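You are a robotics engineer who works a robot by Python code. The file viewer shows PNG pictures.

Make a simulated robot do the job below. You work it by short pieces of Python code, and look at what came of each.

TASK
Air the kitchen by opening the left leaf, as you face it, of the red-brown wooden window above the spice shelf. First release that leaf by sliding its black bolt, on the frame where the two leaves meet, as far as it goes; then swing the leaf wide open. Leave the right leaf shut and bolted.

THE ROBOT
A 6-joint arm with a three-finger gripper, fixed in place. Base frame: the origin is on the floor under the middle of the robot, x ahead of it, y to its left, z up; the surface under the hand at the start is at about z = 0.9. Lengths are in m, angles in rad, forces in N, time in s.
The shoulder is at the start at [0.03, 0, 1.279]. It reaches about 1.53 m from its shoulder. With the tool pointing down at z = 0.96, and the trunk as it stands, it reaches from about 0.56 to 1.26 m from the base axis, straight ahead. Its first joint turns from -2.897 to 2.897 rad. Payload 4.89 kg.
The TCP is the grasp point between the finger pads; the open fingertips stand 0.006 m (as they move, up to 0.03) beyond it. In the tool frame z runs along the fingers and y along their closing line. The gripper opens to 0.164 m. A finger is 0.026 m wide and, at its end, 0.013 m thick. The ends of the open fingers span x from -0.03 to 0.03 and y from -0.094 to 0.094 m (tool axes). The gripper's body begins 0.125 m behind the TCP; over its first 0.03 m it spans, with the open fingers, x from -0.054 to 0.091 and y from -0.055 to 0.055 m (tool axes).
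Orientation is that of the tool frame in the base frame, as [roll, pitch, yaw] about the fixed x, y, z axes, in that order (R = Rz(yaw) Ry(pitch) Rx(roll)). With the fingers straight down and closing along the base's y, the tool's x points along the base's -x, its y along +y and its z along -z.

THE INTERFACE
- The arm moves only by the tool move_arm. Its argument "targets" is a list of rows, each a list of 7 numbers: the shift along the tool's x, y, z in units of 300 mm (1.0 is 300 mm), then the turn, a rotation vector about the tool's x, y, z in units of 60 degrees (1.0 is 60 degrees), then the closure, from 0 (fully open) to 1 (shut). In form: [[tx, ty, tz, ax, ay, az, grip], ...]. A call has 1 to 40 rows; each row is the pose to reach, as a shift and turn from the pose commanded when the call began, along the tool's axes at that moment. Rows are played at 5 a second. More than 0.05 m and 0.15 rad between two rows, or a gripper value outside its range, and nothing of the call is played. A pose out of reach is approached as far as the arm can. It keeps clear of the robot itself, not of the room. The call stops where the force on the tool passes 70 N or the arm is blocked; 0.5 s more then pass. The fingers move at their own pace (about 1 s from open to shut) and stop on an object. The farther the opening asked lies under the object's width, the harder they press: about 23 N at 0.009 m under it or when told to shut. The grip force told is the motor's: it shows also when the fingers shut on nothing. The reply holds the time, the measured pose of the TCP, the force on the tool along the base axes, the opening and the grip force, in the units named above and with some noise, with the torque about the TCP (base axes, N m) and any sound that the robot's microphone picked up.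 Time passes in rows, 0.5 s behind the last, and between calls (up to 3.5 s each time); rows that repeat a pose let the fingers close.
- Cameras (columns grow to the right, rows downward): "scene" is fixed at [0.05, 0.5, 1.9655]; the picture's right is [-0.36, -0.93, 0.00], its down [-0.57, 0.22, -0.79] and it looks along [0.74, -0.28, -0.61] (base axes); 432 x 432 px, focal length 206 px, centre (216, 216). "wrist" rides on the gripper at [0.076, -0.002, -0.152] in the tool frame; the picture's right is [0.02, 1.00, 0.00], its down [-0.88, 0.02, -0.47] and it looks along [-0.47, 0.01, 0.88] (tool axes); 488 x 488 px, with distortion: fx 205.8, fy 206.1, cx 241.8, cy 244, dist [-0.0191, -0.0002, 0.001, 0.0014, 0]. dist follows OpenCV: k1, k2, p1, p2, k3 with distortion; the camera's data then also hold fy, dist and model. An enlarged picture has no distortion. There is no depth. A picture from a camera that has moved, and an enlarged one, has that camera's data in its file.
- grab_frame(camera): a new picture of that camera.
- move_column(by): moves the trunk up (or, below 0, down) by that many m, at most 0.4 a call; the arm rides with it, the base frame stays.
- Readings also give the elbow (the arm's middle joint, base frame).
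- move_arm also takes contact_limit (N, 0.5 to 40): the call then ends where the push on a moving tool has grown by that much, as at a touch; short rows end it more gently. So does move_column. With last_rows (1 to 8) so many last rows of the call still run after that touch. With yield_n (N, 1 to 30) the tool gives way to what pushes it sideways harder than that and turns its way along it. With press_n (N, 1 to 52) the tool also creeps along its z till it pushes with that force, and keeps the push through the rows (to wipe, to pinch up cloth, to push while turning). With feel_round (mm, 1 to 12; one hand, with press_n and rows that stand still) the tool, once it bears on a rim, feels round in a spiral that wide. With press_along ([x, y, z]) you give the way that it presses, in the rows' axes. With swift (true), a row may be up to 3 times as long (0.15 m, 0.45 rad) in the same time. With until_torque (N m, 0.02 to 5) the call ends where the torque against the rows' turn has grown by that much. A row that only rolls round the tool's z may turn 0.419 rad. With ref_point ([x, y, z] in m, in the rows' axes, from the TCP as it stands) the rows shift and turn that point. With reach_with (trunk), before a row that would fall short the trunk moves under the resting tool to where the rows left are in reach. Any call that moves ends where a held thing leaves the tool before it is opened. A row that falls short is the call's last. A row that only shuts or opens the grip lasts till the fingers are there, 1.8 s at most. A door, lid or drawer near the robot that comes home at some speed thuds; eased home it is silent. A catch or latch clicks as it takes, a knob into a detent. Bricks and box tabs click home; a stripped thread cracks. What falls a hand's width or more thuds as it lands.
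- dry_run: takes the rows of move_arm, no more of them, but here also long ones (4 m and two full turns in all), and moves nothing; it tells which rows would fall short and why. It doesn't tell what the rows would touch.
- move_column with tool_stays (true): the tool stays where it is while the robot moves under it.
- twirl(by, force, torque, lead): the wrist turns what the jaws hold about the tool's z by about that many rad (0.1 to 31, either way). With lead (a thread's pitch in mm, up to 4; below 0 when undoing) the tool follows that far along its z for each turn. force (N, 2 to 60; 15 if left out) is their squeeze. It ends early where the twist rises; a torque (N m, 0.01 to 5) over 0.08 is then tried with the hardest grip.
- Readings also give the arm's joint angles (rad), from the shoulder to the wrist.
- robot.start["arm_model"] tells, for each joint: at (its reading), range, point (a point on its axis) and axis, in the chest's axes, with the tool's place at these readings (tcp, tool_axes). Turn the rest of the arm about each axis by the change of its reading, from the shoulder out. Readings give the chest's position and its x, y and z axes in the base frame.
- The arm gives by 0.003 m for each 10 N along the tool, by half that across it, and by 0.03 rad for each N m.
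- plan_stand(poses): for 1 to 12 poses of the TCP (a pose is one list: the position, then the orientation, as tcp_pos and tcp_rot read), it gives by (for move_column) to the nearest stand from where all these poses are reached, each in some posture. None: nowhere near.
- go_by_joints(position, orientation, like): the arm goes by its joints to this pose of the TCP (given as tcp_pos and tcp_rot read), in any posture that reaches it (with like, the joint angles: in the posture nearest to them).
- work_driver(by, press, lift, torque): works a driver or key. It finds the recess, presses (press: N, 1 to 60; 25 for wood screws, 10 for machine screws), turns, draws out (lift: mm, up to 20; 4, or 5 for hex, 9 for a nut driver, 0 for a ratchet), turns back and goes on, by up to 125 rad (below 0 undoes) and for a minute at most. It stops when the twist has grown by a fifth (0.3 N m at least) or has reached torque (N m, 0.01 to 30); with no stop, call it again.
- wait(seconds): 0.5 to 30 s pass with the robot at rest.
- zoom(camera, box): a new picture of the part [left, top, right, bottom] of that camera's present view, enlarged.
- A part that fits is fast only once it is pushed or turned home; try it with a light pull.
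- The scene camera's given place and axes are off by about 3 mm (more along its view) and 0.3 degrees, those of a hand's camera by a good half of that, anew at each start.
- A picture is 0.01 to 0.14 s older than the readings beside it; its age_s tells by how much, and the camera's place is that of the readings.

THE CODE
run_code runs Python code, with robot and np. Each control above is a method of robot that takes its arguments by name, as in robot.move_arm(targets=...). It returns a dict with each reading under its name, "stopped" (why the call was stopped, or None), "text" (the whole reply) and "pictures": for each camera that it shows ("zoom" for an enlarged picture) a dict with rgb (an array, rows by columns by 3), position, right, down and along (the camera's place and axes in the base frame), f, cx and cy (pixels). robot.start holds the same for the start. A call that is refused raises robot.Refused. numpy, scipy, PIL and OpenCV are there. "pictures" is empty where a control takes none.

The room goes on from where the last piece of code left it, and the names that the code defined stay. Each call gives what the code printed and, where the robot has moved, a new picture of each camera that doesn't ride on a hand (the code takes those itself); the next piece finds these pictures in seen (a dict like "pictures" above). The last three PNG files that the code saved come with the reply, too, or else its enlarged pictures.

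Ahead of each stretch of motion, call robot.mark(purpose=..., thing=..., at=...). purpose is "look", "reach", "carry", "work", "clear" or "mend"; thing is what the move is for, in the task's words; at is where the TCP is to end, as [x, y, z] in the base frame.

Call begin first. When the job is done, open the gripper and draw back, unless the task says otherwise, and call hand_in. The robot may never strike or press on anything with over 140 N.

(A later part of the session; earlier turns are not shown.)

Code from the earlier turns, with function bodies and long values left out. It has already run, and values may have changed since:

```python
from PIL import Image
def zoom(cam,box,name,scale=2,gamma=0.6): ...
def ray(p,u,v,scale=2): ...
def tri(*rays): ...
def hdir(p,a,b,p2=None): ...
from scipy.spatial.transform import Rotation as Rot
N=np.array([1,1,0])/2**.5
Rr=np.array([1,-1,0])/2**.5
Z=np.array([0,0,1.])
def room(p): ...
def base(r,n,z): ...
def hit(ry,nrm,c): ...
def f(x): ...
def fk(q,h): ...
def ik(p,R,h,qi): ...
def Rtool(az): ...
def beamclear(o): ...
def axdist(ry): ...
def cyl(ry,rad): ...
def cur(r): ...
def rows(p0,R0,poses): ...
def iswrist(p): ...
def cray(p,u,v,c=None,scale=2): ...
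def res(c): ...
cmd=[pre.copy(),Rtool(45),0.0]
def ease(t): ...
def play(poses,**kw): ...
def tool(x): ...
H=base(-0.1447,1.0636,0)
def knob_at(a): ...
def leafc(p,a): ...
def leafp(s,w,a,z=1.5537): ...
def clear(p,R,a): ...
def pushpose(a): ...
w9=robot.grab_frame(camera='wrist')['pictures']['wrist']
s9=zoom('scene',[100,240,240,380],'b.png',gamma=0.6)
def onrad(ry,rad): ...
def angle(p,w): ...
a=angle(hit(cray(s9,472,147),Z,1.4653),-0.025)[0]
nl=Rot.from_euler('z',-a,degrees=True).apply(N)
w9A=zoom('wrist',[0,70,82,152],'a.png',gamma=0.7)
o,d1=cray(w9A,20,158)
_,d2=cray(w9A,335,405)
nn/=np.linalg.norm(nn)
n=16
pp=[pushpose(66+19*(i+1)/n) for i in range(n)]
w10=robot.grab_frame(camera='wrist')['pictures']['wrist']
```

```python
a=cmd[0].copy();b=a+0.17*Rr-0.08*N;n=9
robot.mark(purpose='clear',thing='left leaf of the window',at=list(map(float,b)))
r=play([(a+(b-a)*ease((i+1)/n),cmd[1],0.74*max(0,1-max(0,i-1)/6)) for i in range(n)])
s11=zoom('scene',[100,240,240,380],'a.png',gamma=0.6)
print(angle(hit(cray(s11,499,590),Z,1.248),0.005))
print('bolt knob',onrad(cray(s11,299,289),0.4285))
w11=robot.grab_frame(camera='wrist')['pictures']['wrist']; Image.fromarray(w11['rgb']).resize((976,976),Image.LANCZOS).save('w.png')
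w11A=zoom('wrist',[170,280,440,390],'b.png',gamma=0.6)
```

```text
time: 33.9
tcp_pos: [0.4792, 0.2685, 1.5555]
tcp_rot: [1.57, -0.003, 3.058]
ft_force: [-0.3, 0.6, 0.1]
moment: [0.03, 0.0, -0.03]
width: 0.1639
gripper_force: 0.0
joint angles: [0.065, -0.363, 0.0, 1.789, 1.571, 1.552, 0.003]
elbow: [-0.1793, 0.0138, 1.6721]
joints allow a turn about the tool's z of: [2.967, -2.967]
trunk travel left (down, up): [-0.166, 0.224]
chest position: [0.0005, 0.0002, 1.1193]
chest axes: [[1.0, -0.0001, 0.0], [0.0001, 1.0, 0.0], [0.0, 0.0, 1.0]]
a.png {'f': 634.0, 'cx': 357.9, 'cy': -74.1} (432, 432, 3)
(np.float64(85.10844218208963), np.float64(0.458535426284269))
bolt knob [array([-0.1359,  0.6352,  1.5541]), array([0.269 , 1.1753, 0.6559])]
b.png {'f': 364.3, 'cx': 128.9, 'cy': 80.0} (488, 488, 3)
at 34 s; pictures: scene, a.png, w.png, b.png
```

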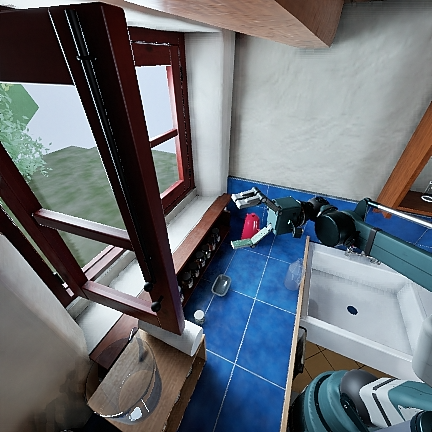

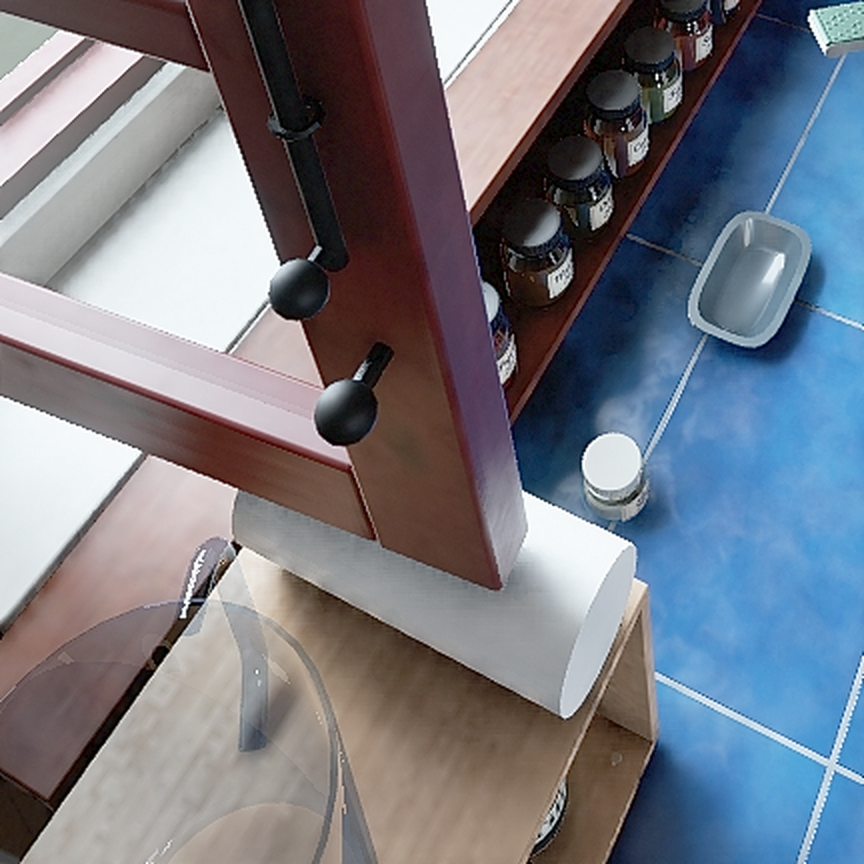

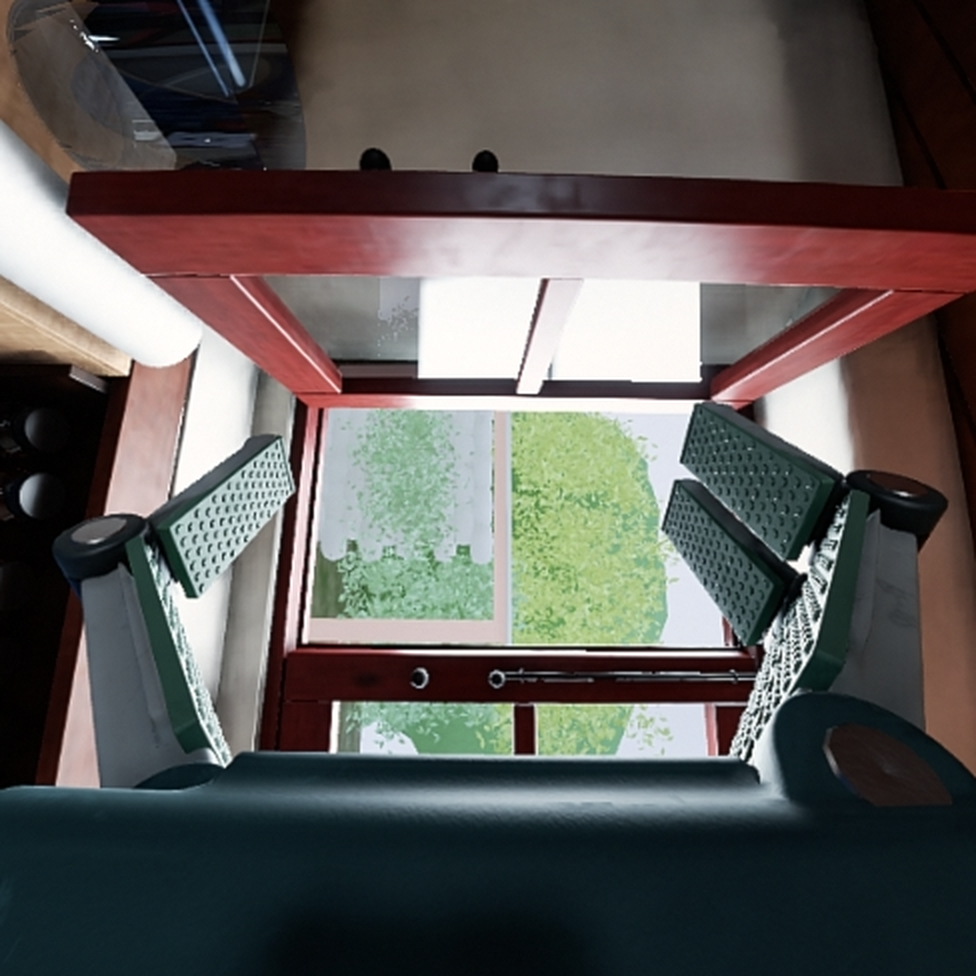

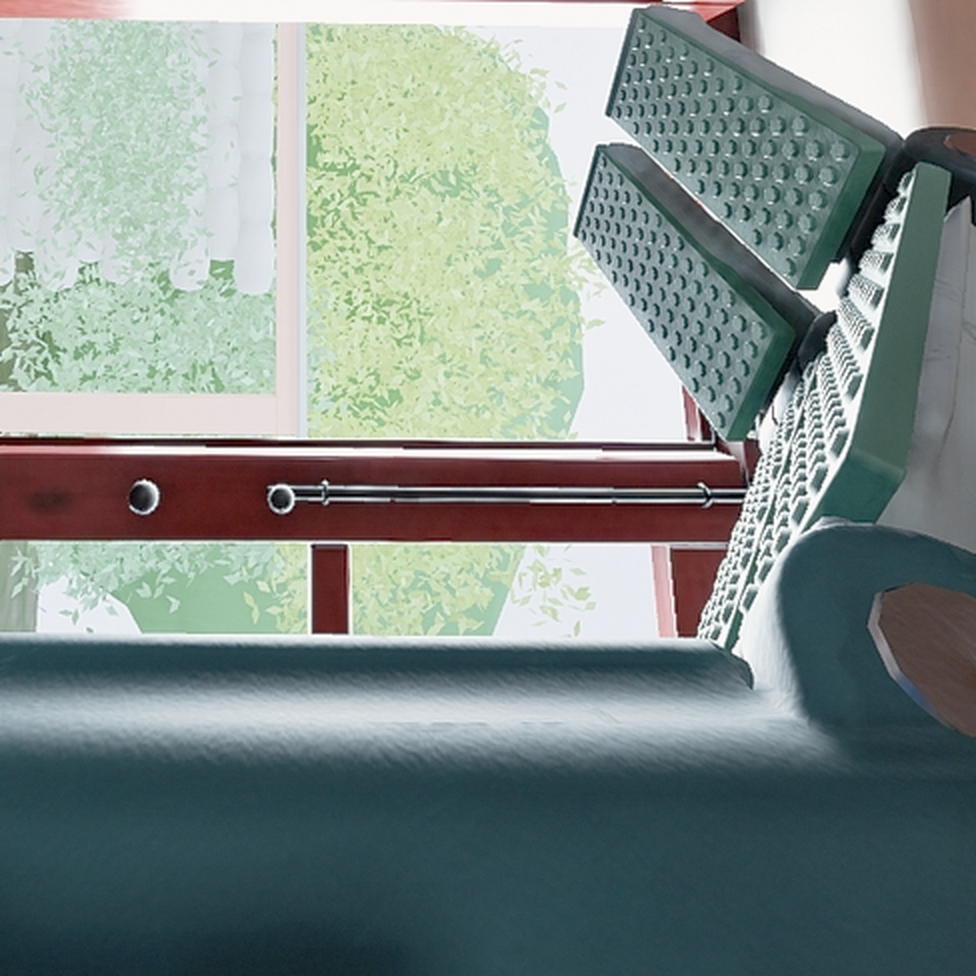

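Request:
hand_in()

```text
Handed in.
```

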